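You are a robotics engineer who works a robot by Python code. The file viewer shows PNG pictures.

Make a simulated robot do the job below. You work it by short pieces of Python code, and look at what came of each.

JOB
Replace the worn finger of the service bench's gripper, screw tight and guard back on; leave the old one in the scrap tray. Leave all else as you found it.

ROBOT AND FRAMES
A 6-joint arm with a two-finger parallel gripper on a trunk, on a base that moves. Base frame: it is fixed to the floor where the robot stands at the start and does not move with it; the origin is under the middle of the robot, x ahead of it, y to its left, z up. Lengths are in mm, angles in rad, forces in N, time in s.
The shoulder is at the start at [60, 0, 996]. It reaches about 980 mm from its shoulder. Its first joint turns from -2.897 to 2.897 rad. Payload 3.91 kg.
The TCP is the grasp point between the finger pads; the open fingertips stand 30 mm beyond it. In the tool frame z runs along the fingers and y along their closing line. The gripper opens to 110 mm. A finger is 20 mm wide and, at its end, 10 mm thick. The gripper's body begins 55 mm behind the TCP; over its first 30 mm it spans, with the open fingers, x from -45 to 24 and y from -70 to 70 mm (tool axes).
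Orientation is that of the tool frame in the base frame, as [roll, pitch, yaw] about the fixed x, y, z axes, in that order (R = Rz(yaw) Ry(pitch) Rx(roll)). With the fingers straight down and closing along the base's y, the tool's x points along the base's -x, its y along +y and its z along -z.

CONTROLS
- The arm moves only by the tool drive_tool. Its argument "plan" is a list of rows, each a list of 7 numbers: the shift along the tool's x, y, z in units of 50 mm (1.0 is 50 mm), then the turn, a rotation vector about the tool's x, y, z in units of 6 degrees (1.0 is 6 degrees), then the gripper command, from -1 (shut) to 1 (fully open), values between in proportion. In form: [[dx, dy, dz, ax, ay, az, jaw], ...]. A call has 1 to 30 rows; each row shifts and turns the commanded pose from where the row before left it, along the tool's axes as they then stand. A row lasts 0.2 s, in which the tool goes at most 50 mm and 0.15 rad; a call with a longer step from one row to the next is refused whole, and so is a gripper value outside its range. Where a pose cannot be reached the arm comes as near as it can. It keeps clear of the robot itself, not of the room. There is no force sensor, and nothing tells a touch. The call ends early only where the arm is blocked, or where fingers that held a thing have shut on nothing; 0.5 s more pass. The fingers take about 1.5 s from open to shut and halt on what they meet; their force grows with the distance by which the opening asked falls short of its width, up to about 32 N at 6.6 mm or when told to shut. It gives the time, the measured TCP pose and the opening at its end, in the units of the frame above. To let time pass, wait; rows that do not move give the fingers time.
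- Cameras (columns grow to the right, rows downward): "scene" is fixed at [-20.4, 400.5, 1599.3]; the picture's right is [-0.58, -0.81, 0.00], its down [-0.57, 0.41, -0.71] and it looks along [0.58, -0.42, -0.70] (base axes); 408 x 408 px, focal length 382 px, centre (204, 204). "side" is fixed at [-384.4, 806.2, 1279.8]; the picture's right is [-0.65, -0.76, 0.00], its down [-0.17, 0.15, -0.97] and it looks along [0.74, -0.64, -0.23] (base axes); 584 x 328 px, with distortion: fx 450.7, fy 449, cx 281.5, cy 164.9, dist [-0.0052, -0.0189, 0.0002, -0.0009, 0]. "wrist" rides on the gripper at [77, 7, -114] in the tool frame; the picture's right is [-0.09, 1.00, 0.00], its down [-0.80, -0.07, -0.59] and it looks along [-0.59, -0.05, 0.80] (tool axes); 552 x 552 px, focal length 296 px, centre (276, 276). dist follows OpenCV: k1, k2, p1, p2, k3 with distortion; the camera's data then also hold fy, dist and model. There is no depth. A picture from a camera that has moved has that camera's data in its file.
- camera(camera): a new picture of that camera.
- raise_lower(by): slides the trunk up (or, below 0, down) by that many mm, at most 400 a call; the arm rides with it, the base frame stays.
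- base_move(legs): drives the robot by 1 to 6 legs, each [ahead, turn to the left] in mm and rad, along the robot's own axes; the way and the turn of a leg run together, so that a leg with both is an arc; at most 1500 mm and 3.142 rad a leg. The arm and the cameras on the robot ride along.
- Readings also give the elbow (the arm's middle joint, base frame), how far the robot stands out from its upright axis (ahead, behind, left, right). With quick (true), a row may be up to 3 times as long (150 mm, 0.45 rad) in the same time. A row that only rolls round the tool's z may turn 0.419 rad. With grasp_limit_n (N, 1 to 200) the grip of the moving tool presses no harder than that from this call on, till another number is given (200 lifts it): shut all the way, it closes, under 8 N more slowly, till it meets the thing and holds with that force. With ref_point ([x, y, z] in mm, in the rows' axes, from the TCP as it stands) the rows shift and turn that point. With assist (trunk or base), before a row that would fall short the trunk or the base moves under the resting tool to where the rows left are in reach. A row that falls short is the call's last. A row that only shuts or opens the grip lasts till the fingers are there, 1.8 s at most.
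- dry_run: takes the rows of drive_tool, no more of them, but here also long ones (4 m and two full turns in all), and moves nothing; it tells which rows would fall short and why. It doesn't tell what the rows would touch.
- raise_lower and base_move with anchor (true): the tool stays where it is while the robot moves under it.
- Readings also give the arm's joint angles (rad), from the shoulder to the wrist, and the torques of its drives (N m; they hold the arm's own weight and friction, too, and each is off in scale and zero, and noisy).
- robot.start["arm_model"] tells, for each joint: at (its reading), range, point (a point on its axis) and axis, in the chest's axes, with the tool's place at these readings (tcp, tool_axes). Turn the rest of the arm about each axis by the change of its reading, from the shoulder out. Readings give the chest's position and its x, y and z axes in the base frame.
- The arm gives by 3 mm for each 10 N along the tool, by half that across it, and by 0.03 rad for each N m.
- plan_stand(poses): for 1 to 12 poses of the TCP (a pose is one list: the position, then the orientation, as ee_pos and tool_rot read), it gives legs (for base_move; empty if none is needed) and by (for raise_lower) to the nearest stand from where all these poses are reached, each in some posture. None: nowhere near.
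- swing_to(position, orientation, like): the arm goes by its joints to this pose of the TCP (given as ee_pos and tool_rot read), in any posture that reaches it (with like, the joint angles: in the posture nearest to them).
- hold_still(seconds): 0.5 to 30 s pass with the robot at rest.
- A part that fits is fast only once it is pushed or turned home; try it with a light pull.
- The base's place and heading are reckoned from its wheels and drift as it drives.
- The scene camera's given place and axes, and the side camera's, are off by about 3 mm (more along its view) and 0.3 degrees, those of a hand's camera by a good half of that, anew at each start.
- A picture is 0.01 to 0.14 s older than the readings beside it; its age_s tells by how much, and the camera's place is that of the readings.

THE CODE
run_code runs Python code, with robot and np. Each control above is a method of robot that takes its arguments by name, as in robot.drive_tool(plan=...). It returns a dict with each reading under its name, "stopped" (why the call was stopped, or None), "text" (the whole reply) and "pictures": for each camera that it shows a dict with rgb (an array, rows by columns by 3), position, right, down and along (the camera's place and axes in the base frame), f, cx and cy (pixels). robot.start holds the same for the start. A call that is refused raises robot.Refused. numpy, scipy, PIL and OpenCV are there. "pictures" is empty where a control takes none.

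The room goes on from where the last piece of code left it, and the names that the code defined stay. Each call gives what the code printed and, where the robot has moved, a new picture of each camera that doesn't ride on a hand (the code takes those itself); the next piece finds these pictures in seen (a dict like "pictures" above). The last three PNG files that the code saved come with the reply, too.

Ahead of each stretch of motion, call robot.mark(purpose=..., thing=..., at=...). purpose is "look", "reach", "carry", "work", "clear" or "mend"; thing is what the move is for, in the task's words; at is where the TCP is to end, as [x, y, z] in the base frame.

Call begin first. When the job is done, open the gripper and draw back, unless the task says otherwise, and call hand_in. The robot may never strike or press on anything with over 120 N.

Request:
begin()

```text
The code runs in /workdir/runs/start0.
time_s: 0.0
ee_pos: [293.0, -195.0, 1206.1]
tool_rot: [-3.141, 0.001, -3.141]
width: 109.7
joint angles: [0.698, -0.265, 0.0, 1.887, 0.0, 1.518, -0.698]
joint torques: [-0.36, -4.27, -0.2, -9.26, -0.1, 0.01, -0.07]
elbow: [9.4, 43.2, 1390.4]
trunk travel left (down, up): [-421.0, 189.0]
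robot x, y, heading: [0.5, -0.9, -0.002]
stands out: [347.0, 260.0, 263.0, 265.0]
chest position: [0.9, 0.2, 996.5]
chest axes: [[1.0, 0.0, 0.0], [0.0, 1.0, 0.0], [0.0, 0.0, 1.0]]
at 0 s; pictures: scene, side
```

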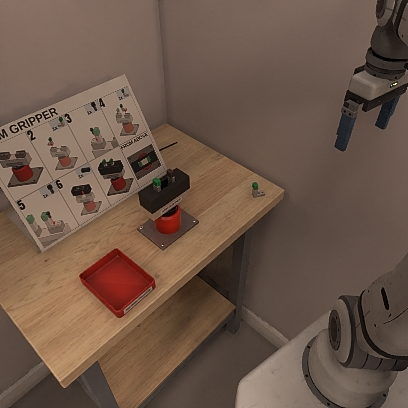

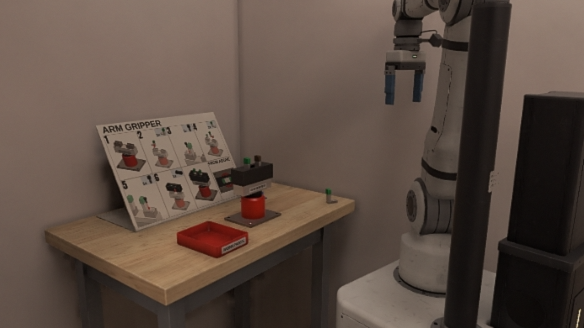

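```python
from PIL import Image
import cv2
print(robot.start.keys())
print(robot.start['text'])
print(robot.start['arm_model'])
P=robot.start['pictures']
for k,v in P.items():
    print(k,{a:b for a,b in v.items() if a!='rgb'}, v['rgb'].shape)
def save(rgb,name,box=None,s=1):
    im=Image.fromarray(np.asarray(rgb).astype(np.uint8))
    if box: im=im.crop(box)
    im=im.resize((int(im.width*s),int(im.height*s)),Image.LANCZOS); im.save(name)
save(P['scene']['rgb'],'a.png',(0,60,300,340),4)
save(P['side']['rgb'],'b.png',(80,100,370,280),4)
w=robot.camera(camera='wrist')
print(w['text'])
save(w['pictures']['wrist']['rgb'],'c.png',None,2)
```

```text
dict_keys(['stopped', 'text', 'time_s', 'ee_pos', 'tool_rot', 'width', 'joint angles', 'joint torques', 'elbow', 'trunk travel left (down, up)', 'robot x, y, heading', 'stands out', 'chest position', 'chest axes', 'pictures', 'arm_model'])
time_s: 0.0
ee_pos: [293.0, -195.0, 1206.1]
tool_rot: [-3.141, 0.001, -3.141]
width: 109.7
joint angles: [0.698, -0.265, 0.0, 1.887, 0.0, 1.518, -0.698]
joint torques: [-0.36, -4.27, -0.2, -9.26, -0.1, 0.01, -0.07]
elbow: [9.4, 43.2, 1390.4]
trunk travel left (down, up): [-421.0, 189.0]
robot x, y, heading: [0.5, -0.9, -0.002]
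stands out: [347.0, 260.0, 263.0, 265.0]
chest position: [0.9, 0.2, 996.5]
chest axes: [[1.0, 0.0, 0.0], [0.0, 1.0, 0.0], [0.0, 0.0, 1.0]]
{'at': [0.69866, -0.26494, 0.0, 1.88757, -0.00017, 1.51896, -0.69848], 'range': [[-2.86234, 2.86234], [-1.46608, 2.05949], [0.0, 0.0], [0.03491, 2.56563], [-2.86234, 2.86234], [-2.00713, 2.00713], [-3.00197, 3.00197]], 'point': [[60.0, 0.0, -159.8], [60.0, 0.0, 0.2], [36.0, 20.2, 116.0], [7.8, 43.9, 396.1], [99.8, -33.4, 427.7], [292.2, -195.0, 414.7], [292.2, -195.0, 344.7]], 'axis': [[0.0, 0.0, -1.0], [0.6431, 0.7657, 0.0], [0.0, 0.0, 0.0], [0.6431, 0.7657, 0.0], [0.7647, -0.6423, -0.0518], [0.6431, 0.7657, -0.0001], [-0.0001, -0.0001, -1.0]], 'slides': [False, False, False, False, False, False, False], 'tcp': [292.2, -195.1, 209.7], 'tool_axes': [[-1.0, 0.0001, 0.0001], [0.0001, 1.0, -0.0001], [-0.0001, -0.0001, -1.0]]}
scene {'position': array([ -20.4,  400.5, 1599.3]), 'right': array([-0.5848, -0.8112,  0.    ]), 'down': array([-0.5694,  0.4105, -0.7122]), 'along': array([ 0.5778, -0.4165, -0.7019]), 'f': 382.1, 'cx': 204.0, 'cy': 204.0, 'age_s': 0.112} (408, 408, 3)
wrist {'position': array([ 215.6, -187.1, 1319.6]), 'right': array([ 8.790e-02,  9.961e-01, -8.000e-04]), 'down': array([ 0.8006, -0.0702,  0.5951]), 'along': array([ 0.5926, -0.053 , -0.8037]), 'f': 296.2, 'cx': 276.0, 'cy': 276.0, 'age_s': 0.137} (552, 552, 3)
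side {'position': array([-384.4,  806.2, 1279.8]), 'right': array([-0.6538, -0.7566,  0.    ]), 'down': array([-0.1711,  0.1479, -0.9741]), 'along': array([ 0.737 , -0.6369, -0.2262]), 'f': 450.7, 'cx': 281.5, 'cy': 164.9, 'fy': 449.0, 'dist': array([-0.0052, -0.0189,  0.0002, -0.0009,  0.    ]), 'model': 'radial', 'age_s': 0.137} (328, 584, 3)
taken
at 0 s; pictures: a.png, b.png, c.png
```

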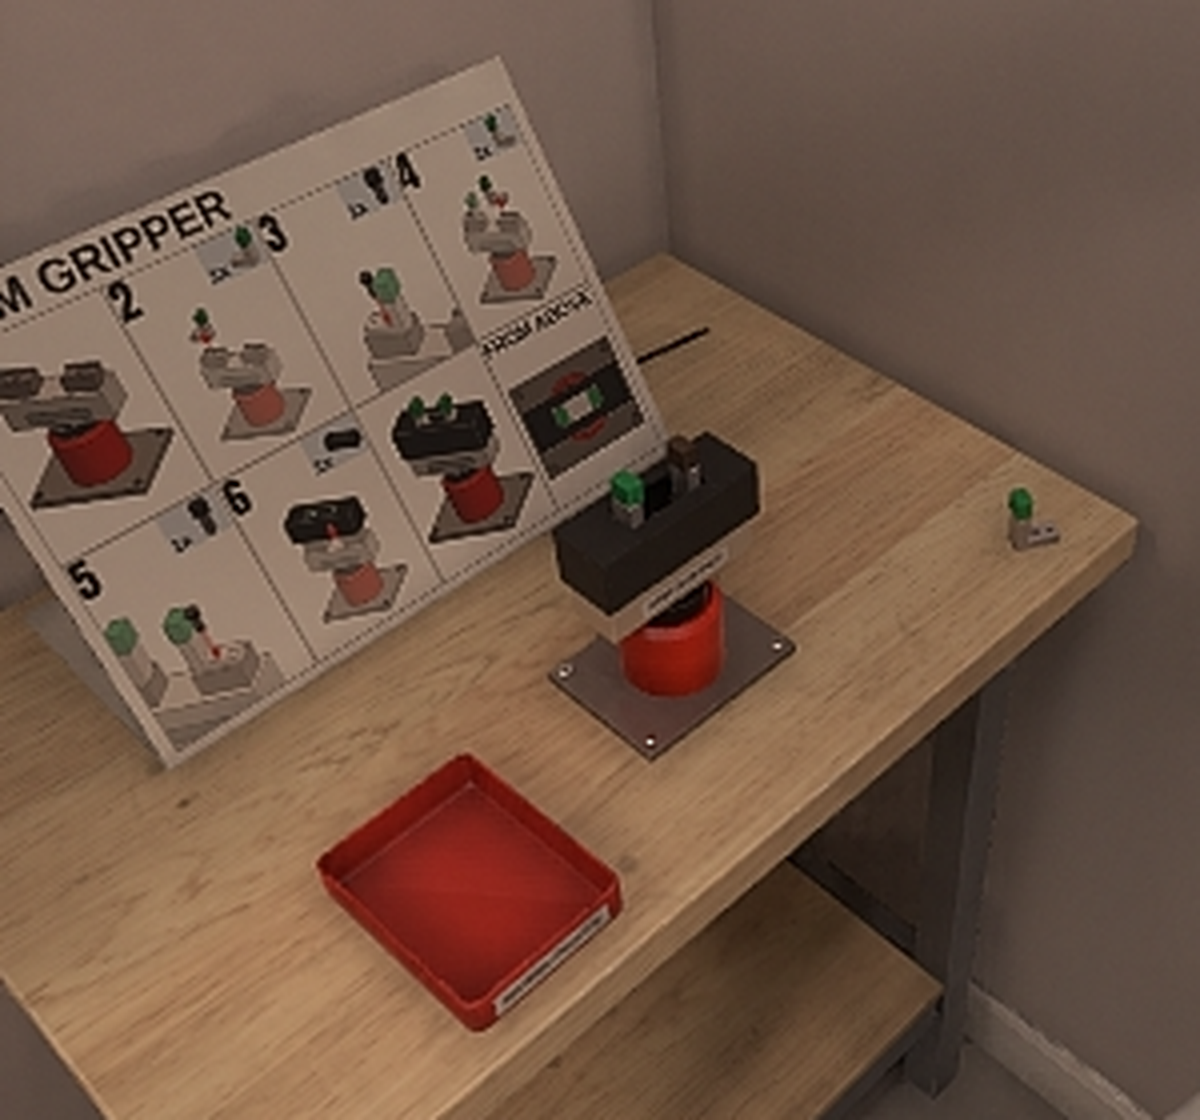

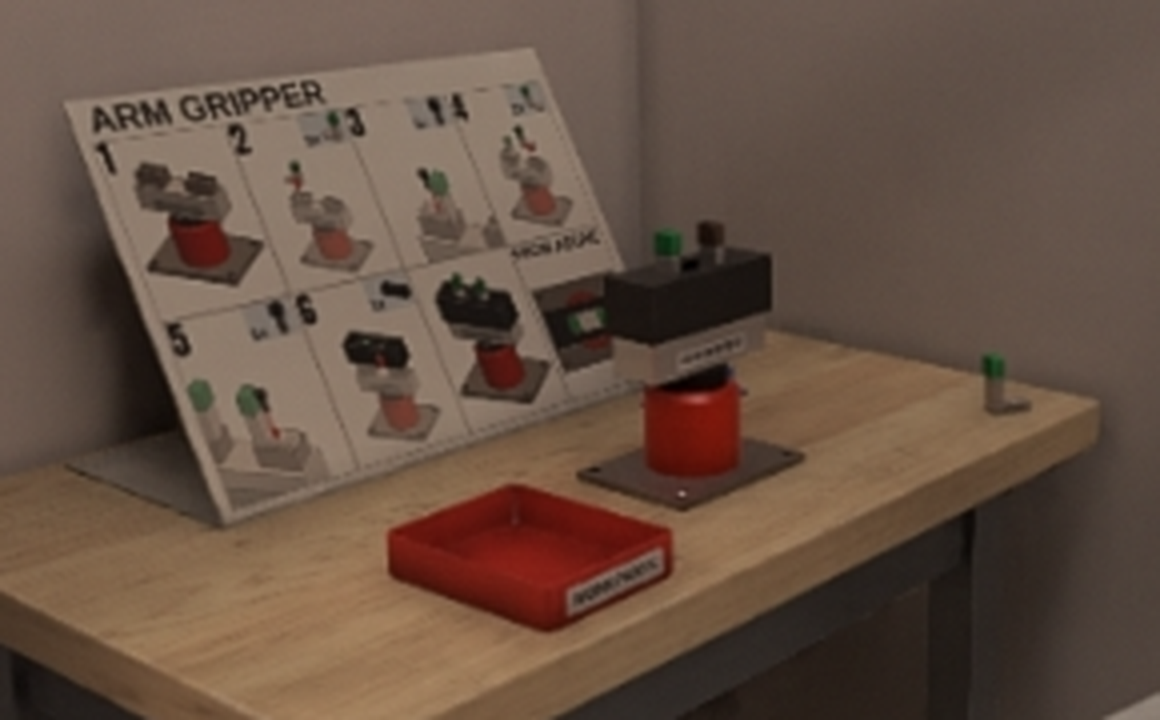

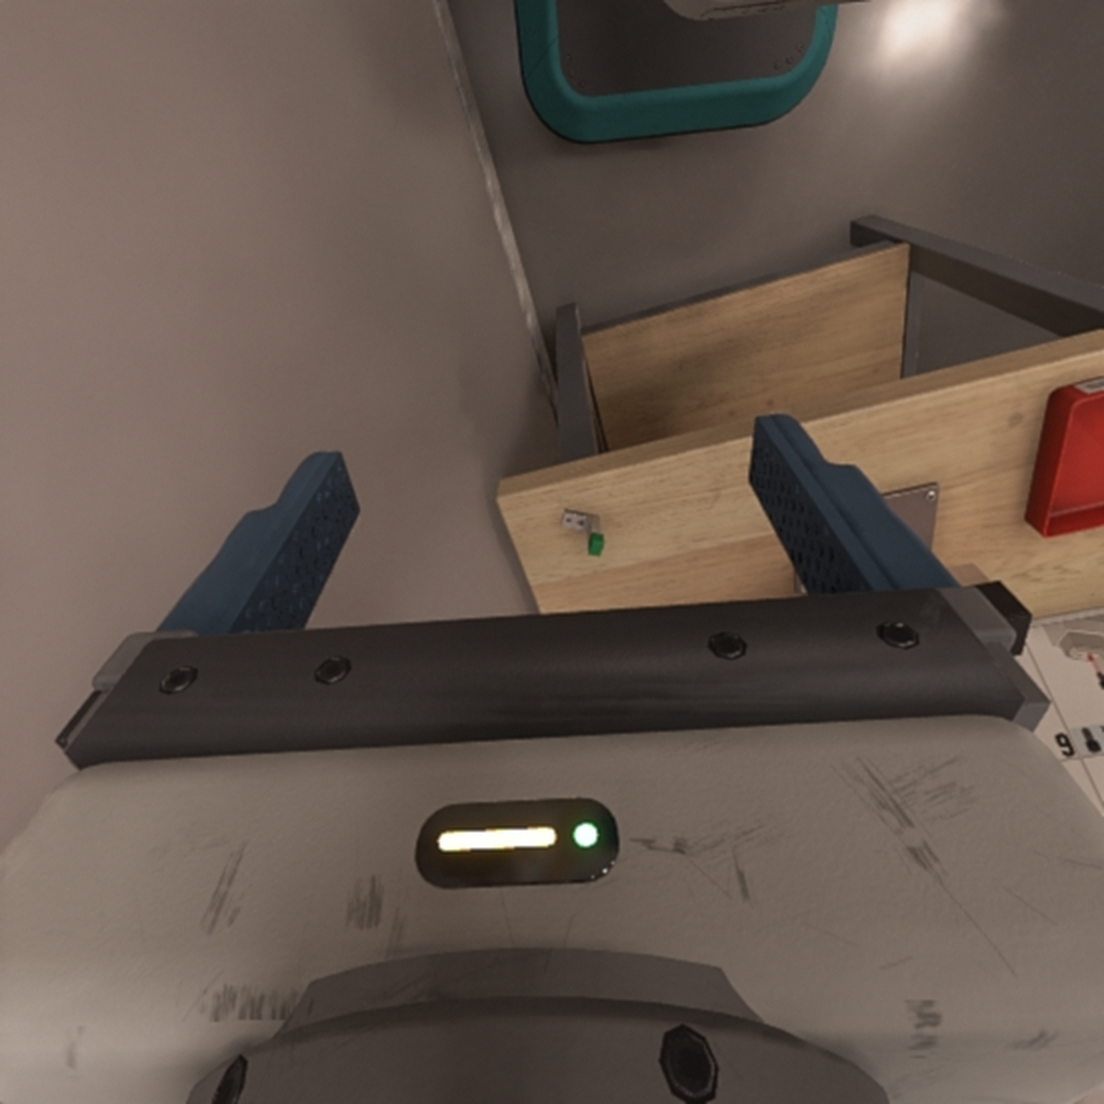

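```python
from scipy.spatial.transform import Rotation as Rot
def ray(c,u,v):
    fx=c['f']; fy=c.get('fy',fx)
    if 'dist' in c:
        K=np.array([[fx,0,c['cx']],[0,fy,c['cy']],[0,0,1]])
        x,y=cv2.undistortPoints(np.array([[[u,v]]],float),K,np.array(c['dist'],float))[0,0]
    else: x=(u-c['cx'])/fx; y=(v-c['cy'])/fy
    d=x*np.array(c['right'])+y*np.array(c['down'])+np.array(c['along'])
    return np.array(c['position'],float), d/np.linalg.norm(d)
def tri(obs):
    A=np.zeros((3,3));b=np.zeros(3); rs=[ray(*o) for o in obs]
    for p,d in rs:
        M=np.eye(3)-np.outer(d,d);A+=M;b+=M@p
    X=np.linalg.solve(A,b)
    return X.round(1),[round(float(np.linalg.norm(np.cross(X-p,d))),1) for p,d in rs]
def onz(c,u,v,z):
    p,d=ray(c,u,v); return (p+d*(z-p[2])/d[2]).round(1)
def proj(c,X):
    q=np.array(X,float)-c['position']; z=q@c['along']
    return np.stack([c['cx']+c['f']*(q@c['right'])/z, c['cy']+c.get('fy',c['f'])*(q@c['down'])/z],-1)
sc=P['scene'];sd=P['side'];w0=w['pictures']['wrist']
A=lambda x,y:(sc,x/4,60+y/4)
B=lambda x,y:(sd,80+x/4,100+y/4)
C=lambda x,y:(w0,x/2,y/2)
for n,o in dict(corner=[A(1137,520),B(1099,402),C(498,494)],
  greenspare=[A(1020,497),B(993,361),C(596,547)],
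  green=[A(626,480),B(668,235)], brown=[A(681,444),B(711,226)],
  plateN=[A(651,757),B(683,506),C(938,484)],plateL=[A(549,677),B(577,474)],plateR=[A(795,647),B(805,456)],
  g1=[A(607,571),B(649,288)],g2=[A(757,461),B(772,254)],g3=[A(555,533),B(605,278)],
  trayN=[A(480,1003),B(548,592)],trayL=[A(319,864),B(389,530)],trayR=[A(621,880),B(672,535)],trayF=[A(466,755),B(514,484)],
  boardBL=[A(170,769),B(225,523)],boardTR=[A(499,57),B(533,48)]).items():
    print(n,*tri(o))
save(sc['rgb'],'a.png',(0,70,190,260),6)
save(sd['rgb'],'b.png',(200,140,300,230),10)
save(sc['rgb'],'c.png',(130,130,280,250),8)
```

```text
corner [ 499.2 -263.5  847.8] [7.8, 2.3, 5.7]
greenspare [ 534.9 -176.9  890.6] [6.7, 2.8, 4.3]
green [ 581.9   98.1 1020.4] [2.6, 2.6]
brown [ 591.9   54.  1018.9] [3.1, 3.1]
plateN [517.2 135.7 853.9] [5.0, 2.0, 3.2]
plateL [619.7 151.6 850.9] [2.1, 2.1]
plateR [548.4   4.5 849.2] [2.7, 2.7]
g1 [549.5 135.1 994.7] [0.2, 0.2]
g2 [577.1  10.8 994.7] [2.8, 2.8]
g3 [592.1 142.8 995.4] [2.1, 2.1]
trayN [422.8 300.2 869.3] [0.4, 0.4]
trayL [547.2 333.8 878.5] [2.4, 2.4]
trayR [443.7 199.7 871.1] [1.7, 1.7]
trayF [572.3 230.9 875.8] [2.0, 2.0]
boardBL [686.7 377.8 853.1] [2.9, 2.9]
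boardTR [ 920.2  -12.  1111.8] [4.0, 4.0]
at 0 s; pictures: a.png, b.png, c.png
```

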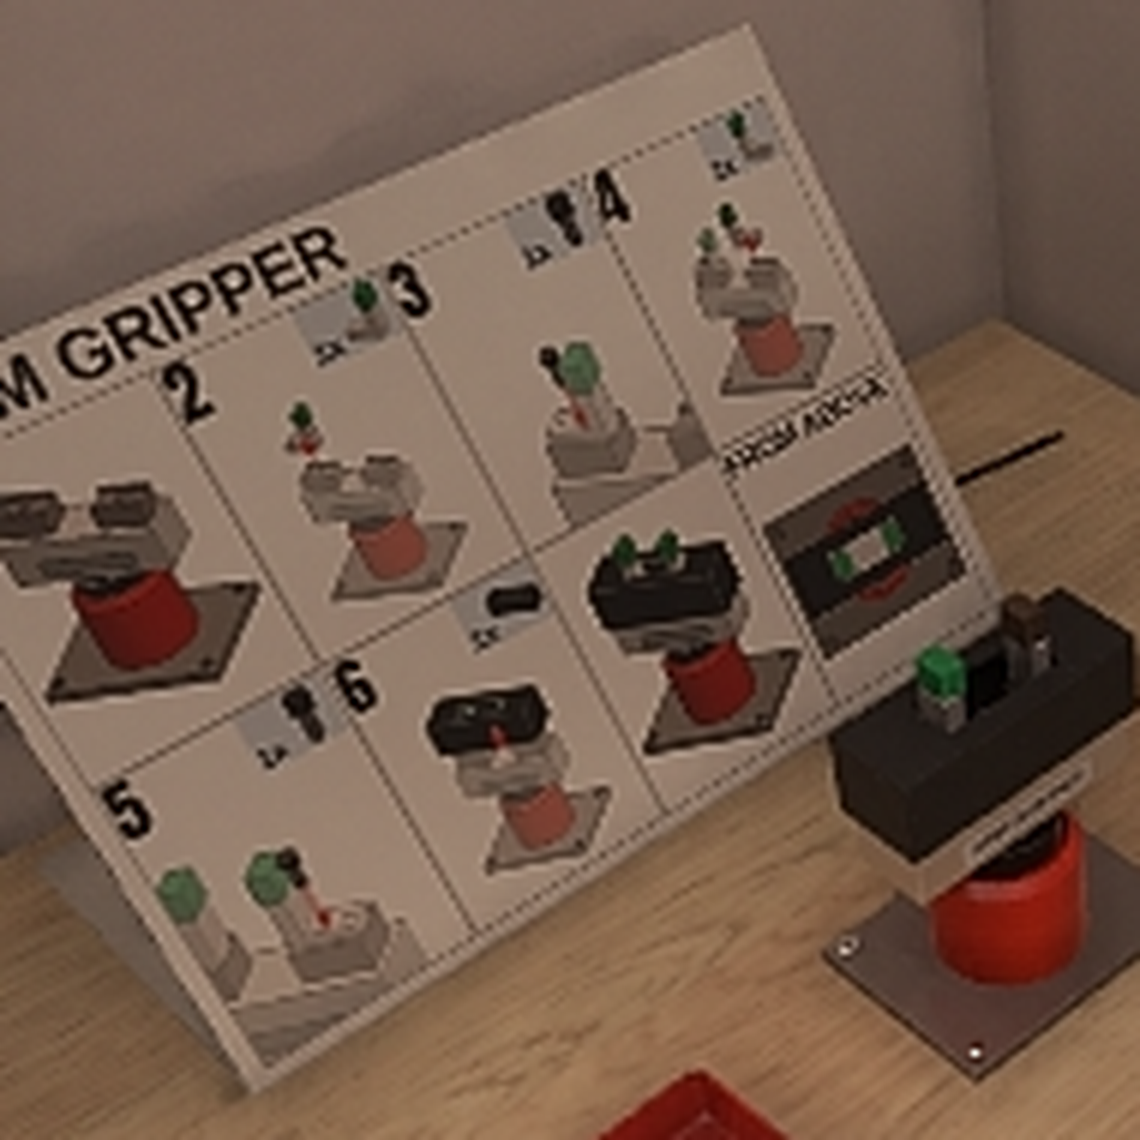

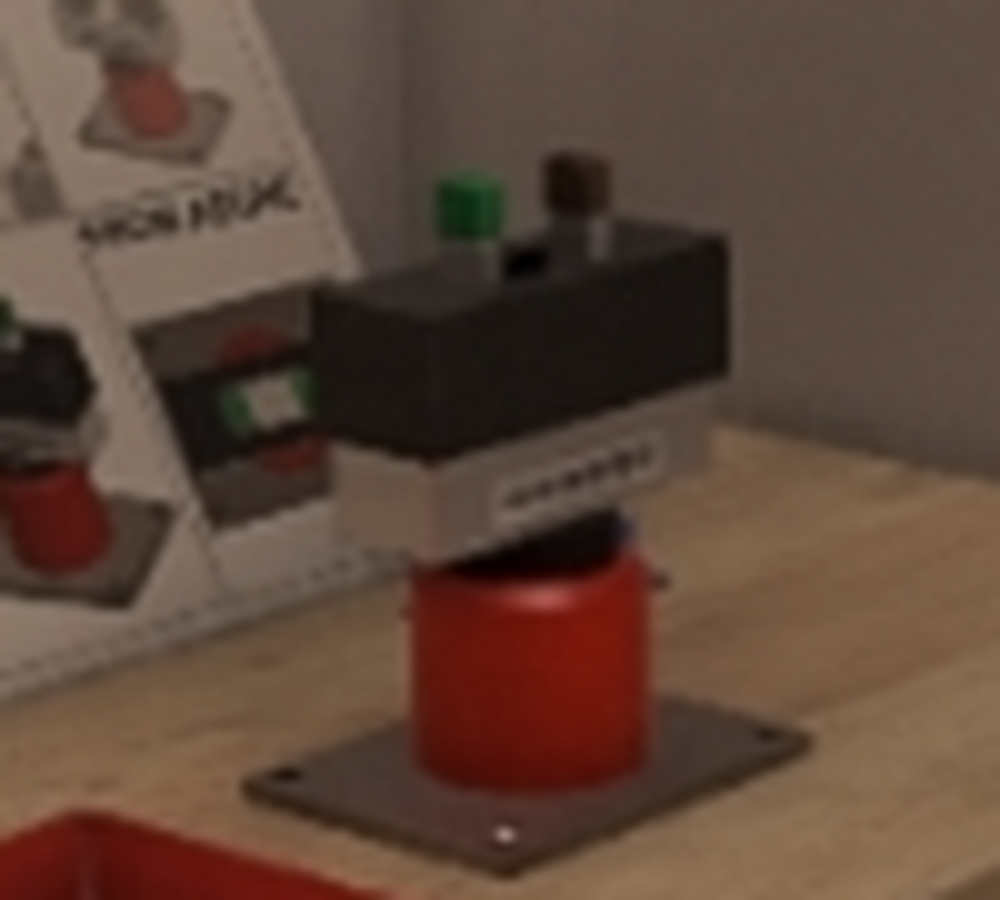

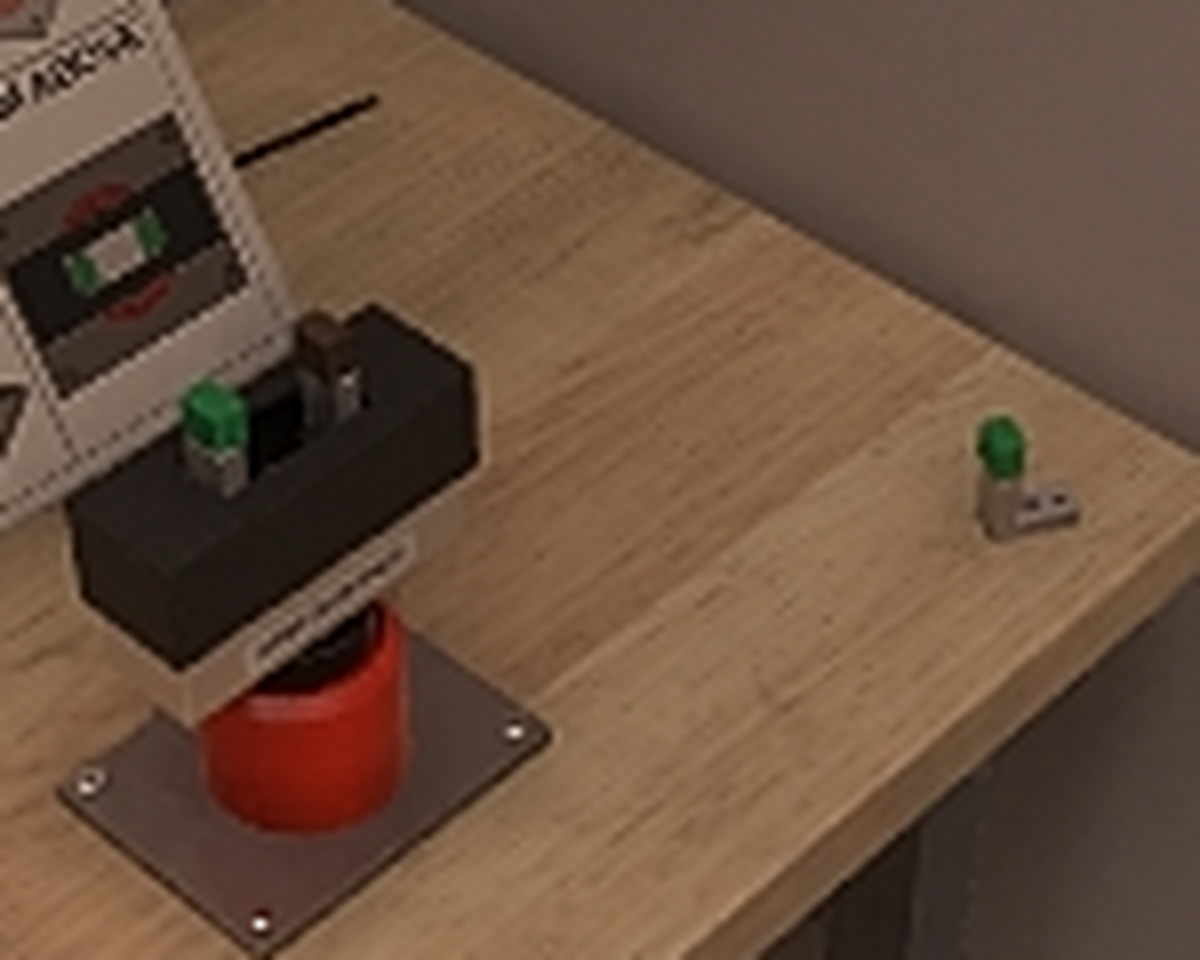

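```python
print(tri([(sc,177,142.5),(sd,266.3,198)]), onz(sc,159.5,150,855), onz(sc,177,142.5,852))
print('board BR',onz(sc,168,171,850), 'bench far right', onz(sc,166.5,123.5,848),'near left',onz(sc,63,381,848))
def Rof(r): return Rot.from_euler('xyz',r['tool_rot']).as_matrix()
def Rdown(yaw_deg): return Rot.from_euler('xyz',[np.pi,0,np.radians(yaw_deg)]).as_matrix()
S={'last':robot.start,'jaw':1.0}
def jawv(wmm): return float(np.clip(wmm/55-1,-1,1))
def mkrows(p0,R0,j0,wps,step=40,ang=0.13):
    rows=[];p=np.array(p0,float);R=R0;j=j0
    for wp in wps:
        p1=np.array(wp[0],float);R1=wp[1] if wp[1] is not None else R; j1=wp[2] if len(wp)>2 and wp[2] is not None else j
        st=wp[3] if len(wp)>3 else step
        rv=Rot.from_matrix(R.T@R1).as_rotvec()
        n=max(1,int(np.ceil(max(np.linalg.norm(p1-p)/st,np.linalg.norm(rv)/ang)-1e-6)))
        Rc=R
        for i in range(n):
            d=Rc.T@((p1-p)/n)
            rows.append([*(d/50),*(rv/n/np.radians(6)),j+(j1-j)*(i+1)/n])
            Rc=Rc@Rot.from_rotvec(rv/n).as_matrix()
        p,R,j=p1,R1,j1
    return [[float(x) for x in r] for r in rows]
def show(r):
    print('t',r['time_s'],'pos',r['ee_pos'],'rot',np.degrees(r['tool_rot']).round(2),'w',r['width'],'stop',r['stopped'],'\n  q',r['joint angles'],'tq',r['joint torques'],'chest',r['chest position'])
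def go(wps,step=40,ang=0.13,dry=False,**kw):
    l=S['last']; rows=mkrows(l['ee_pos'],Rof(l),S['jaw'],wps,step,ang)
    if dry:
        r=robot.dry_run(plan=rows); print(len(rows),r['text']); return r
    r=robot.drive_tool(plan=rows,**kw); S['last']=r; S['jaw']=rows[-1][6]; show(r); return r
W={}
def wrist(name,s=2,box=None,fn='c.png'):
    r=robot.camera(camera='wrist'); c=r['pictures']['wrist']; c['tcp']=np.array(S['last']['ee_pos']); c['R']=Rof(S['last']); W[name]=c; save(c['rgb'],fn,box,s); return c
YAW=-77.5
go([([570,-110,1160],Rdown(YAW),jawv(80)),([585,76,1080],None),([585,76,1000],None)],dry=True);
```

```text
(array([ 939.9, -214. ,  773.2]), [37.4, 37.4]) [878.8 -70.  855. ] [ 884.1 -140.6  852. ]
board BR [777.7 -38.9 850. ] bench far right [1007.7 -175.9  848. ] near left [365.4 453.7 848. ]
22 every row is in reach
at 0 s; pictures: scene, side
```

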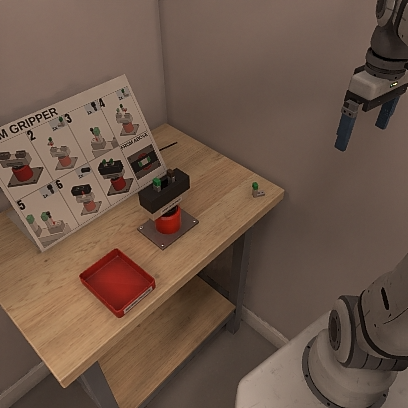

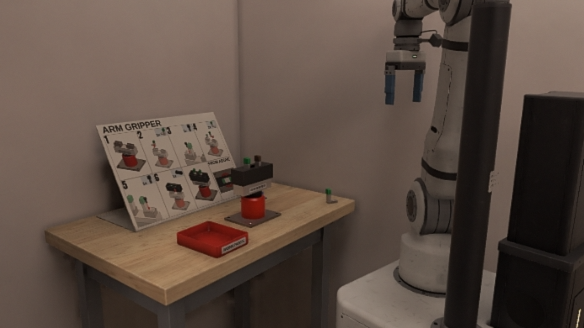

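```python
print('wall',onz(w0,217,0,80),onz(w0,275,200,80))
print('wall sc', onz(sc,243,307,80), onz(sc,288,340,80))
```

```text
wall [  59.6 -356.9   80. ] [ 717.  -236.8   80. ]
wall sc [ 599.3 -260.1   80. ] [ 371.7 -313.1   80. ]
at 0 s; pictures: none, as the robot has not moved
```

```python
robot.mark(purpose='reach',thing='guard',at=[585,76,1000])
YAW=-79
go([([585,-75,1150],Rdown(YAW),jawv(85))]);
wrist('w1');
```

```text
t 3.7 pos [584.8, -74.4, 1150.3] rot [-179.97    0.    -78.78] w 84.1 stop None 
  q [0.145, 0.311, 0.0, 1.391, 0.002, 1.436, -1.911] tq [0.12, -16.98, -0.29, -9.16, -0.1, -0.07, -0.03] chest [1.1, 0.1, 996.5]
at 4 s; pictures: scene, side, c.png
```

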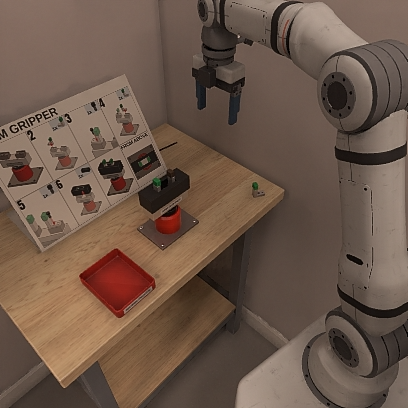

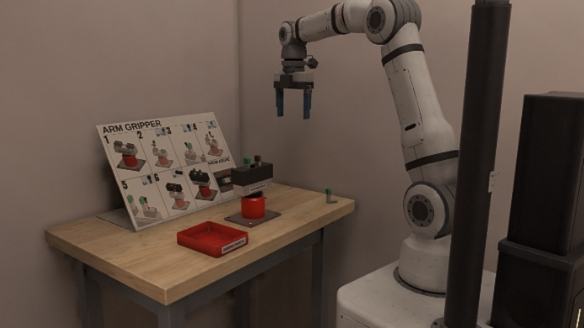

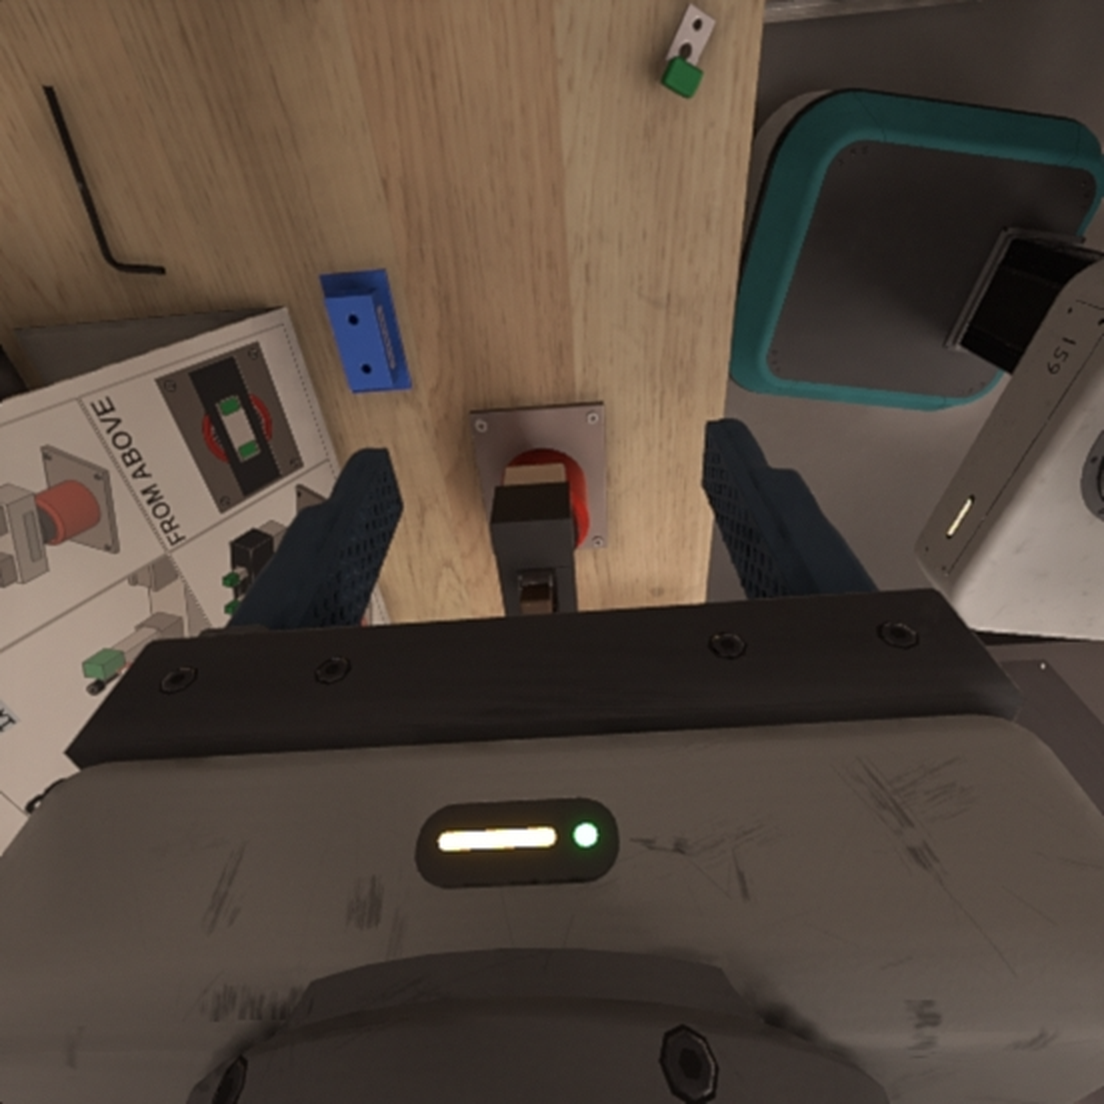

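```python
w1=W['w1']
def multi(cam,n=6):
    cs=[robot.camera(camera=cam)['pictures'][cam] for i in range(n)]
    c=dict(cs[-1]); c['rgb']=np.mean([x['rgb'].astype(float) for x in cs],0); return c
def wrist(name,s=2,box=None,fn='c.png',n=5):
    c=multi('wrist',n); c['tcp']=np.array(S['last']['ee_pos']); c['R']=Rof(S['last']); W[name]=c; save(c['rgb'],fn,box,s); return c
def crop(c,fn,box,s,gam=1.0,grid=10):
    a=255*(np.asarray(c['rgb'],float)/255)**gam
    im=Image.fromarray(a.clip(0,255).astype(np.uint8)).crop(box); im=im.resize((im.width*s,im.height*s),Image.BICUBIC)
    from PIL import ImageDraw
    d=ImageDraw.Draw(im)
    for u in range(-(-box[0]//grid)*grid,box[2],grid):
        x=(u-box[0])*s; d.line([x,0,x,8],fill=(255,255,0)); d.text((x+2,8),str(u),fill=(255,255,0))
    for v in range(-(-box[1]//grid)*grid,box[3],grid):
        y=(v-box[1])*s; d.line([0,y,8,y],fill=(255,255,0)); d.text((10,y-4),str(v),fill=(255,255,0))
    im.save(fn); return im
w1=wrist('w1')
crop(w1,'a.png',(0,30,120,150),9,0.7)
crop(w1,'b.png',(140,120,230,210),12,0.7)
crop(w1,'c.png',(310,0,380,60),16,0.8)
print(robot.camera(camera='wrist')['text'], w1['position'])
```

```text
taken [ 592.5 -153.1 1263.6]
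at 4 s; pictures: a.png, b.png, c.png
```

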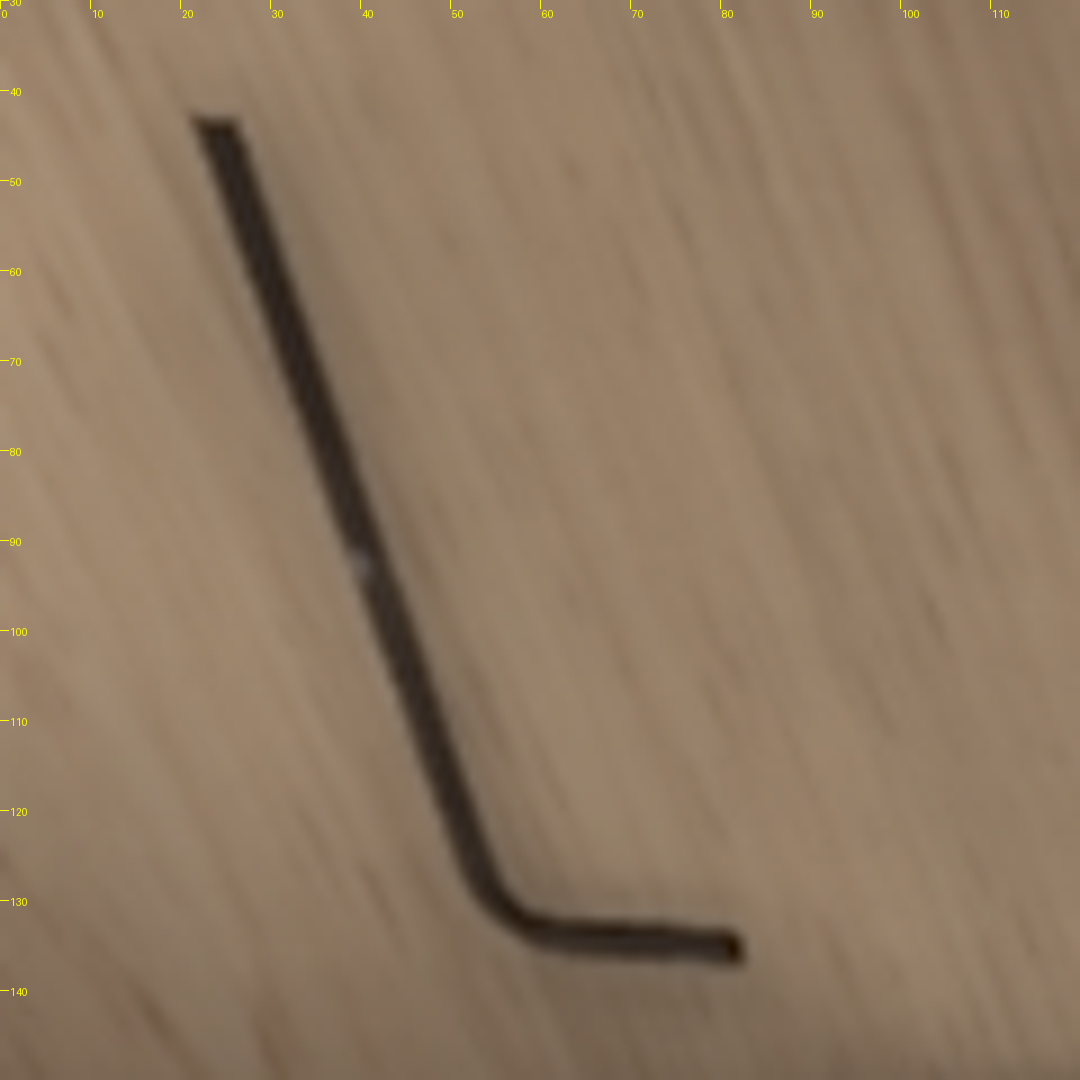

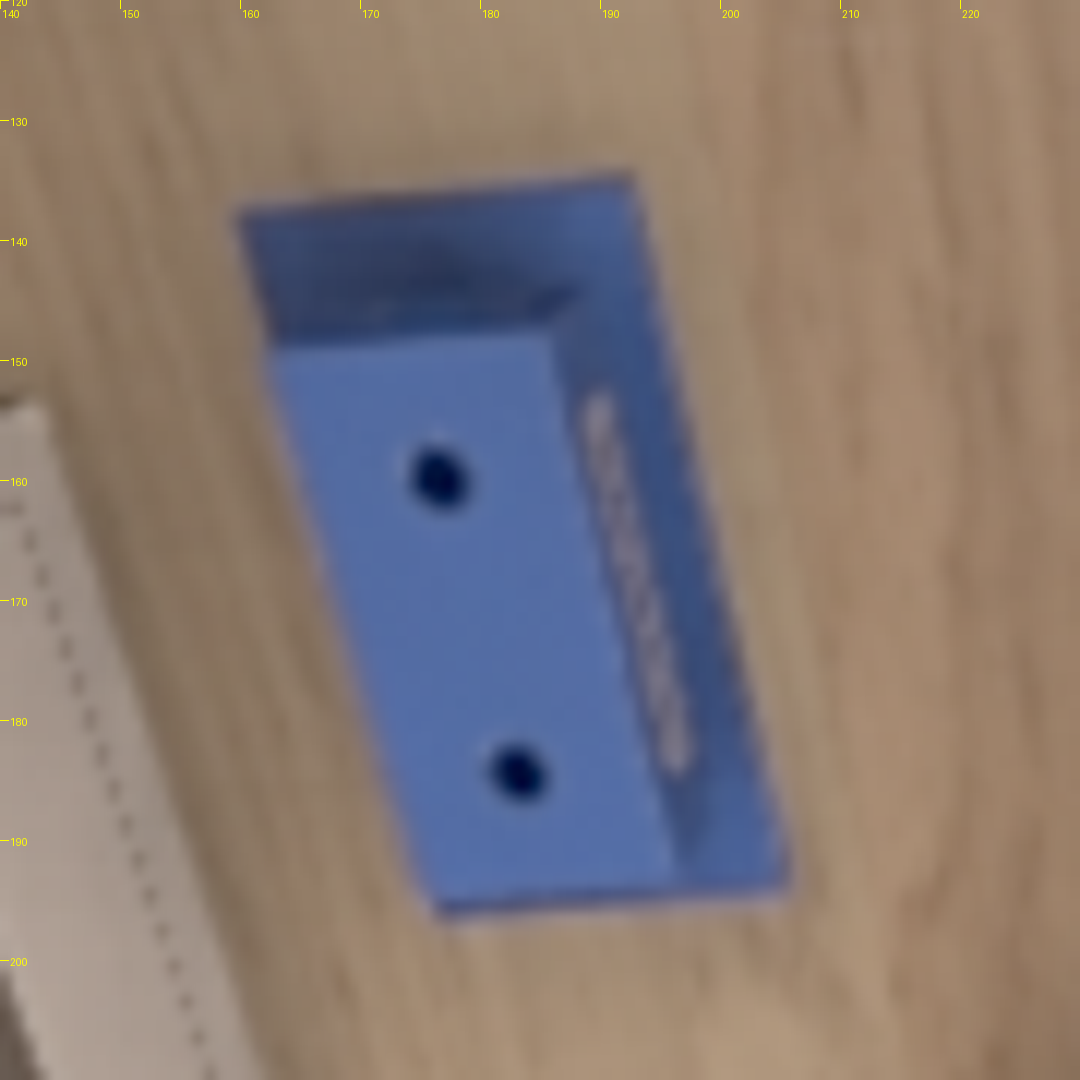

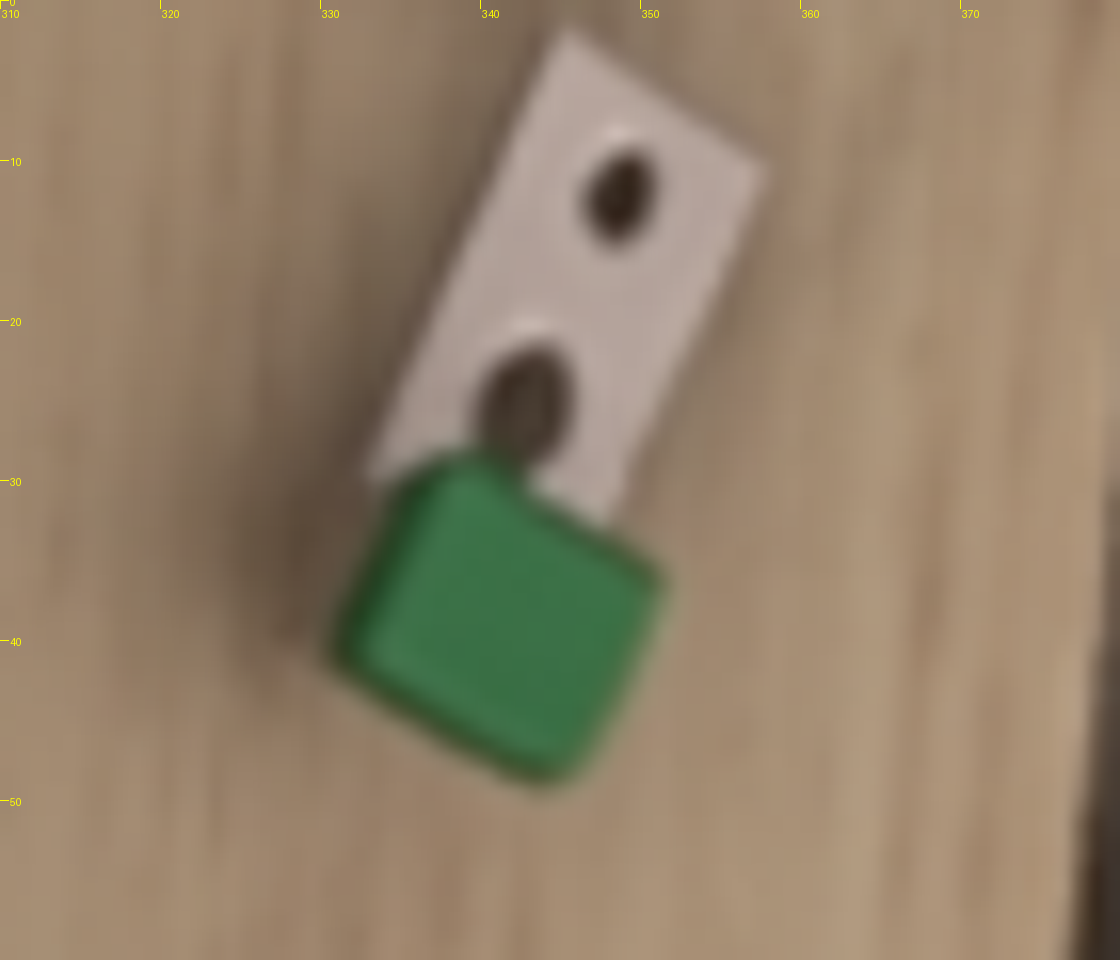

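```python
sc1=multi('scene',8); sd1=multi('side',8)
Z=850
for n,(u,v,z) in dict(keyLong=(23.8,43,Z+2),keyCorner=(55.5,133.3,Z+2),keyShort=(82.5,135.2,Z+2),
   hole1=(176.6,159.9,Z+22),hole2=(183.3,184.4,Z+22),blk1=(159.5,137,Z+2),blk2=(192.8,134.3,Z+2),blk3=(206.3,194.8,Z+2),
   t1=(162.5,149,Z+22),t2=(185.7,147.3,Z+22),t3=(196.3,193.5,Z+22),t4=(175.7,194.8,Z+22),
   fhole1=(348.8,12.3,Z+5),fhole2=(342.8,25.7,Z+5),fc1=(345.4,1.5,Z+5),fc2=(358.2,10.5,Z+5),ftop=(342,38.5,Z+45),
   p1=(235.5,205.5,Z+4),p2=(302.5,201.5,Z+4),p3=(303.5,273.5,Z+4), boardBR=(143.5,153.5,Z)).items():
    print(n,onz(w1,u,v,z))
print(tri([(w1,23.8,43),(sc,177.2,142.4)]), tri([(w1,348.8,12.3),(sc,130+1058/8,130+497/8)]),tri([(w1,342,38.5),(sc,130+1002/8,130+430/8)]))
crop(w1,'a.png',(220,190,320,320),9,0.6)
crop(w1,'b.png',(0,150,190,420),4,0.7)
crop(w0,'c.png',(240,230,320,300),14,0.7)
```

```text
keyLong [ 869.6 -135.6  852. ]
keyCorner [865.2 -44.9 852. ]
keyShort [831.5 -46.3 852. ]
hole1 [708.4 -34.4 872. ]
hole2 [702.4  -3.2 872. ]
blk1 [733.6 -54.8 852. ]
blk2 [690.9 -62.6 852. ]
blk3 [676.3  16.2 852. ]
t1 [724.8 -45.8 872. ]
t2 [695.8 -51.  872. ]
t3 [685.7   7.6 872. ]
t4 [713.9  12.5 872. ]
fhole1 [ 522.8 -197.9  855. ]
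fhole2 [ 526.4 -186.9  855. ]
fc1 [ 528.3 -205.6  855. ]
fc2 [ 513.5 -200.3  855. ]
ftop [ 531.4 -174.2  895. ]
p1 [633.9  27.1 854. ]
p2 [537.5  10.4 854. ]
p3 [515.1 137.7 854. ]
boardBR [758.1 -31.3 850. ]
(array([ 866.2, -134.1,  862.8]), [3.7, 3.7]) (array([ 525.2, -196.2,  866.5]), [0.6, 0.6]) (array([ 533.5, -173. ,  904.1]), [0.9, 0.9])
at 4 s; pictures: a.png, b.png, c.png
```

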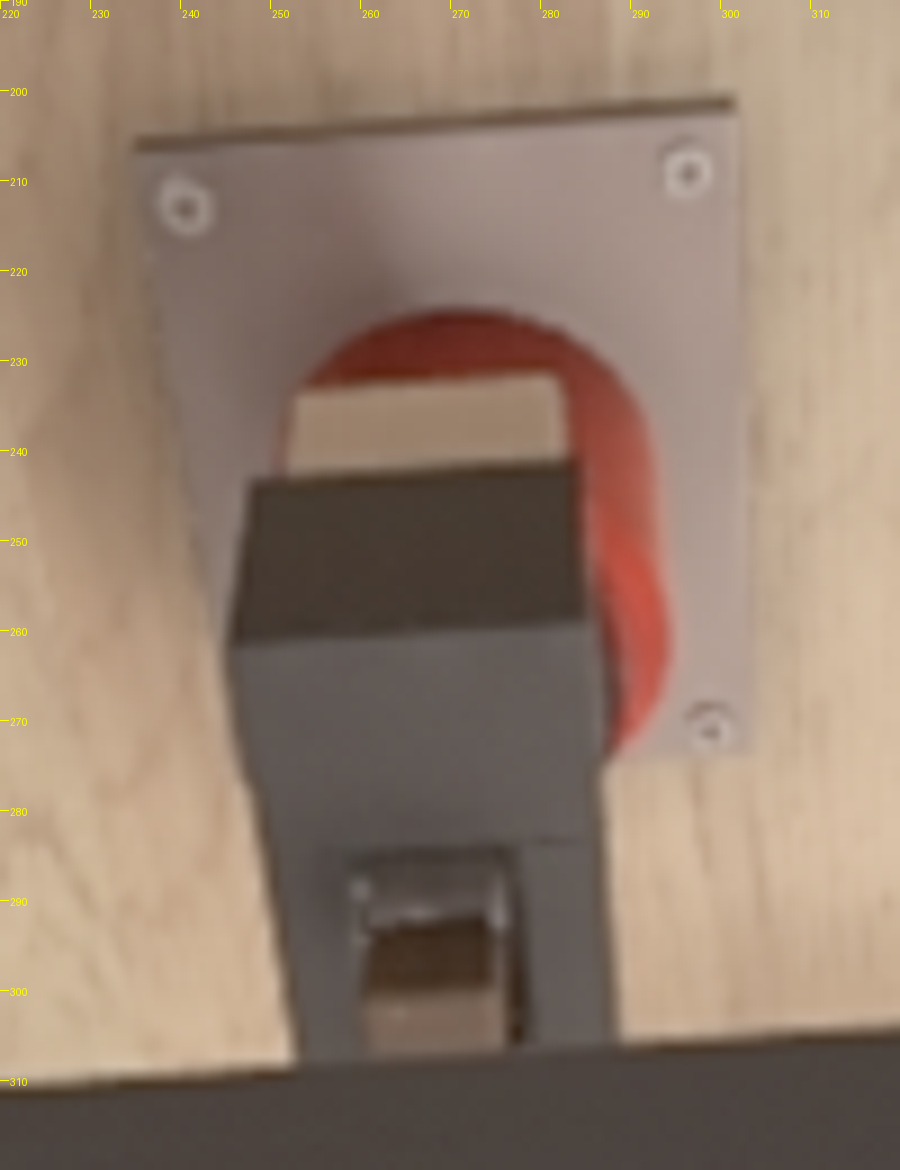

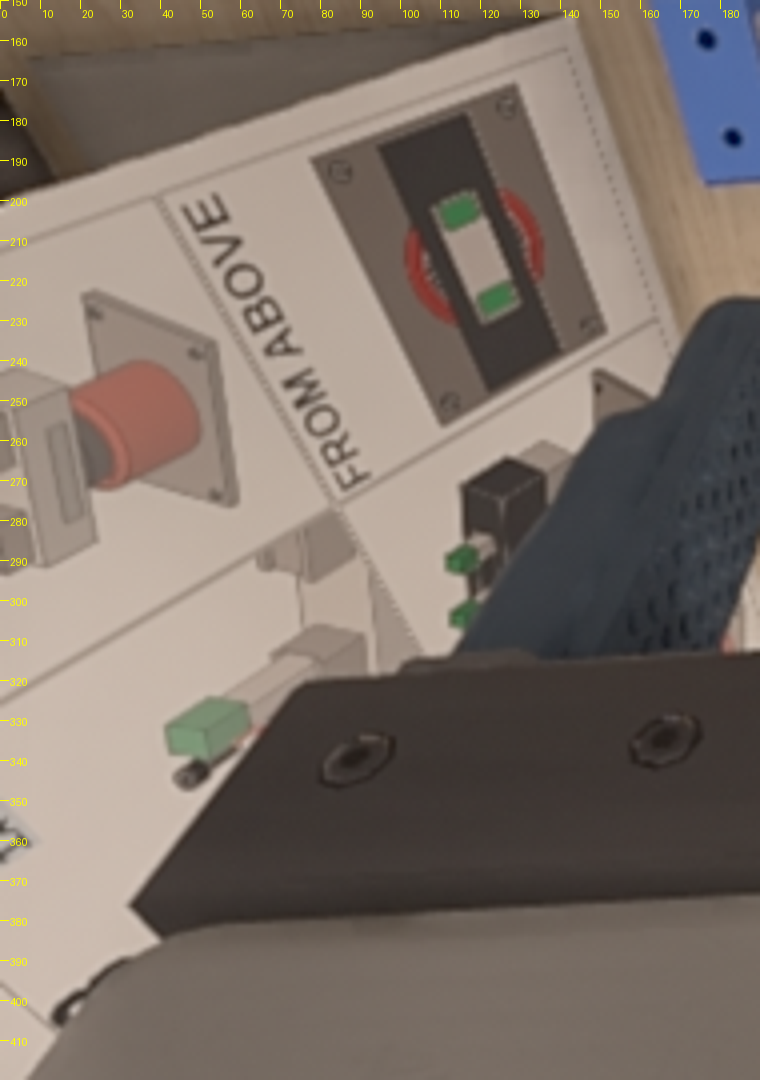

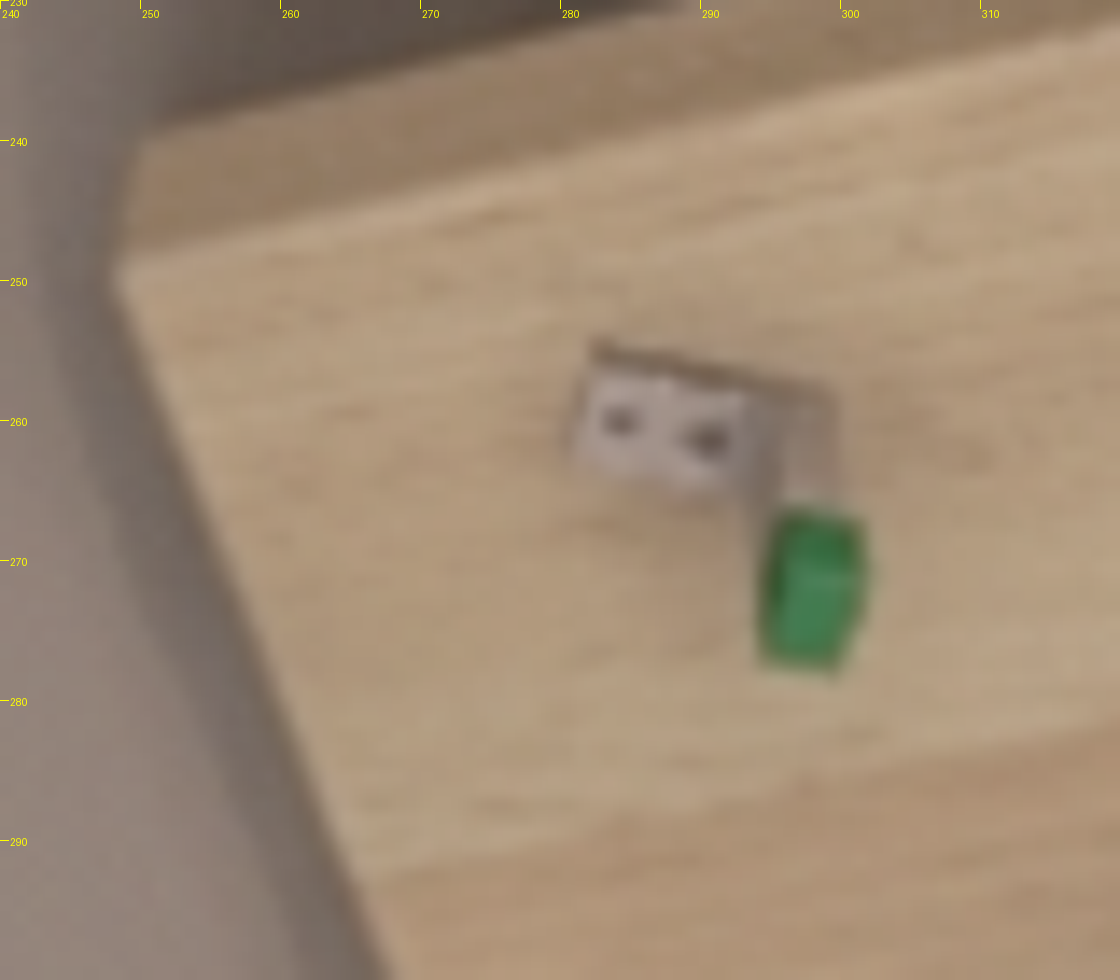

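```python
print('legs feet',onz(w0,285,152,0),onz(w0,433,107.5,0))
print('shelf corner R',tri([(w0,291.5,167.5),(sc,235.5,307)]))
for z in (150,200,250): print(z,onz(w0,291.5,167.5,z),onz(w0,454,122.5,z))
print('base front',[onz(w0,u,v,250) for u,v in ((290,71),(380,62))], [onz(w1,u,v,250) for u,v in ((395,65),(366,180))])
def Rhor(az):
    z=np.array([np.cos(np.radians(az)),np.sin(np.radians(az)),0]); x=np.array([0,0,-1.]); return np.stack([x,np.cross(z,x),z],1)
def pose(p,R): return [*map(float,p),*map(float,Rot.from_matrix(R).as_euler('xyz'))]
import warnings; warnings.simplefilter('ignore')
print(robot.plan_stand(poses=[pose([866,-80,881],Rdown(-88)),pose([866,-85,960],Rdown(-88))])['text'])
print(robot.plan_stand(poses=[pose([866,-80,881],Rdown(-88)),pose([575,20,1020],Rhor(50)),pose([590,40,1060],Rdown(-80))])['text'])
print(S['last']['text'])
```

```text
legs feet [ 541.6 -178.8    0. ] [427.8 407.5   0. ]
shelf corner R (array([ 537.6, -159.7,  257.9]), [6.1, 6.1])
150 [ 563.5 -158.7  150. ] [457.9 424.7 150. ]
200 [ 548.6 -159.9  200. ] [447.6 398.6 200. ]
250 [ 533.8 -161.1  250. ] [437.2 372.4 250. ]
base front [array([ 253.1, -149.6,  250. ]), array([254.6, 114.1, 250. ])] [array([ 264. , -170.4,  250. ]), array([252.2, 151.5, 250. ])]
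legs: [[150.0, 0.0]]
by: 100.0
legs: [[0.0, 0.464], [167.7, 0.0], [0.0, -0.464]]
by: 0.0
time_s: 3.7
ee_pos: [584.8, -74.4, 1150.3]
tool_rot: [-3.141, 0.0, -1.375]
width: 84.1
joint angles: [0.145, 0.311, 0.0, 1.391, 0.002, 1.436, -1.911]
joint torques: [0.12, -16.98, -0.29, -9.16, -0.1, -0.07, -0.03]
elbow: [215.8, -21.6, 1365.2]
joints allow a turn about the tool's z of: [4.887, -1.047]
trunk travel left (down, up): [-421.0, 189.0]
robot x, y, heading: [0.5, -0.9, -0.002]
stands out: [645.0, 260.0, 263.0, 263.0]
chest position: [1.1, 0.1, 996.5]
chest axes: [[1.0, 0.0, -0.0002], [0.0, 1.0, 0.0001], [0.0002, -0.0001, 1.0]]
at 4 s; pictures: scene, side
```

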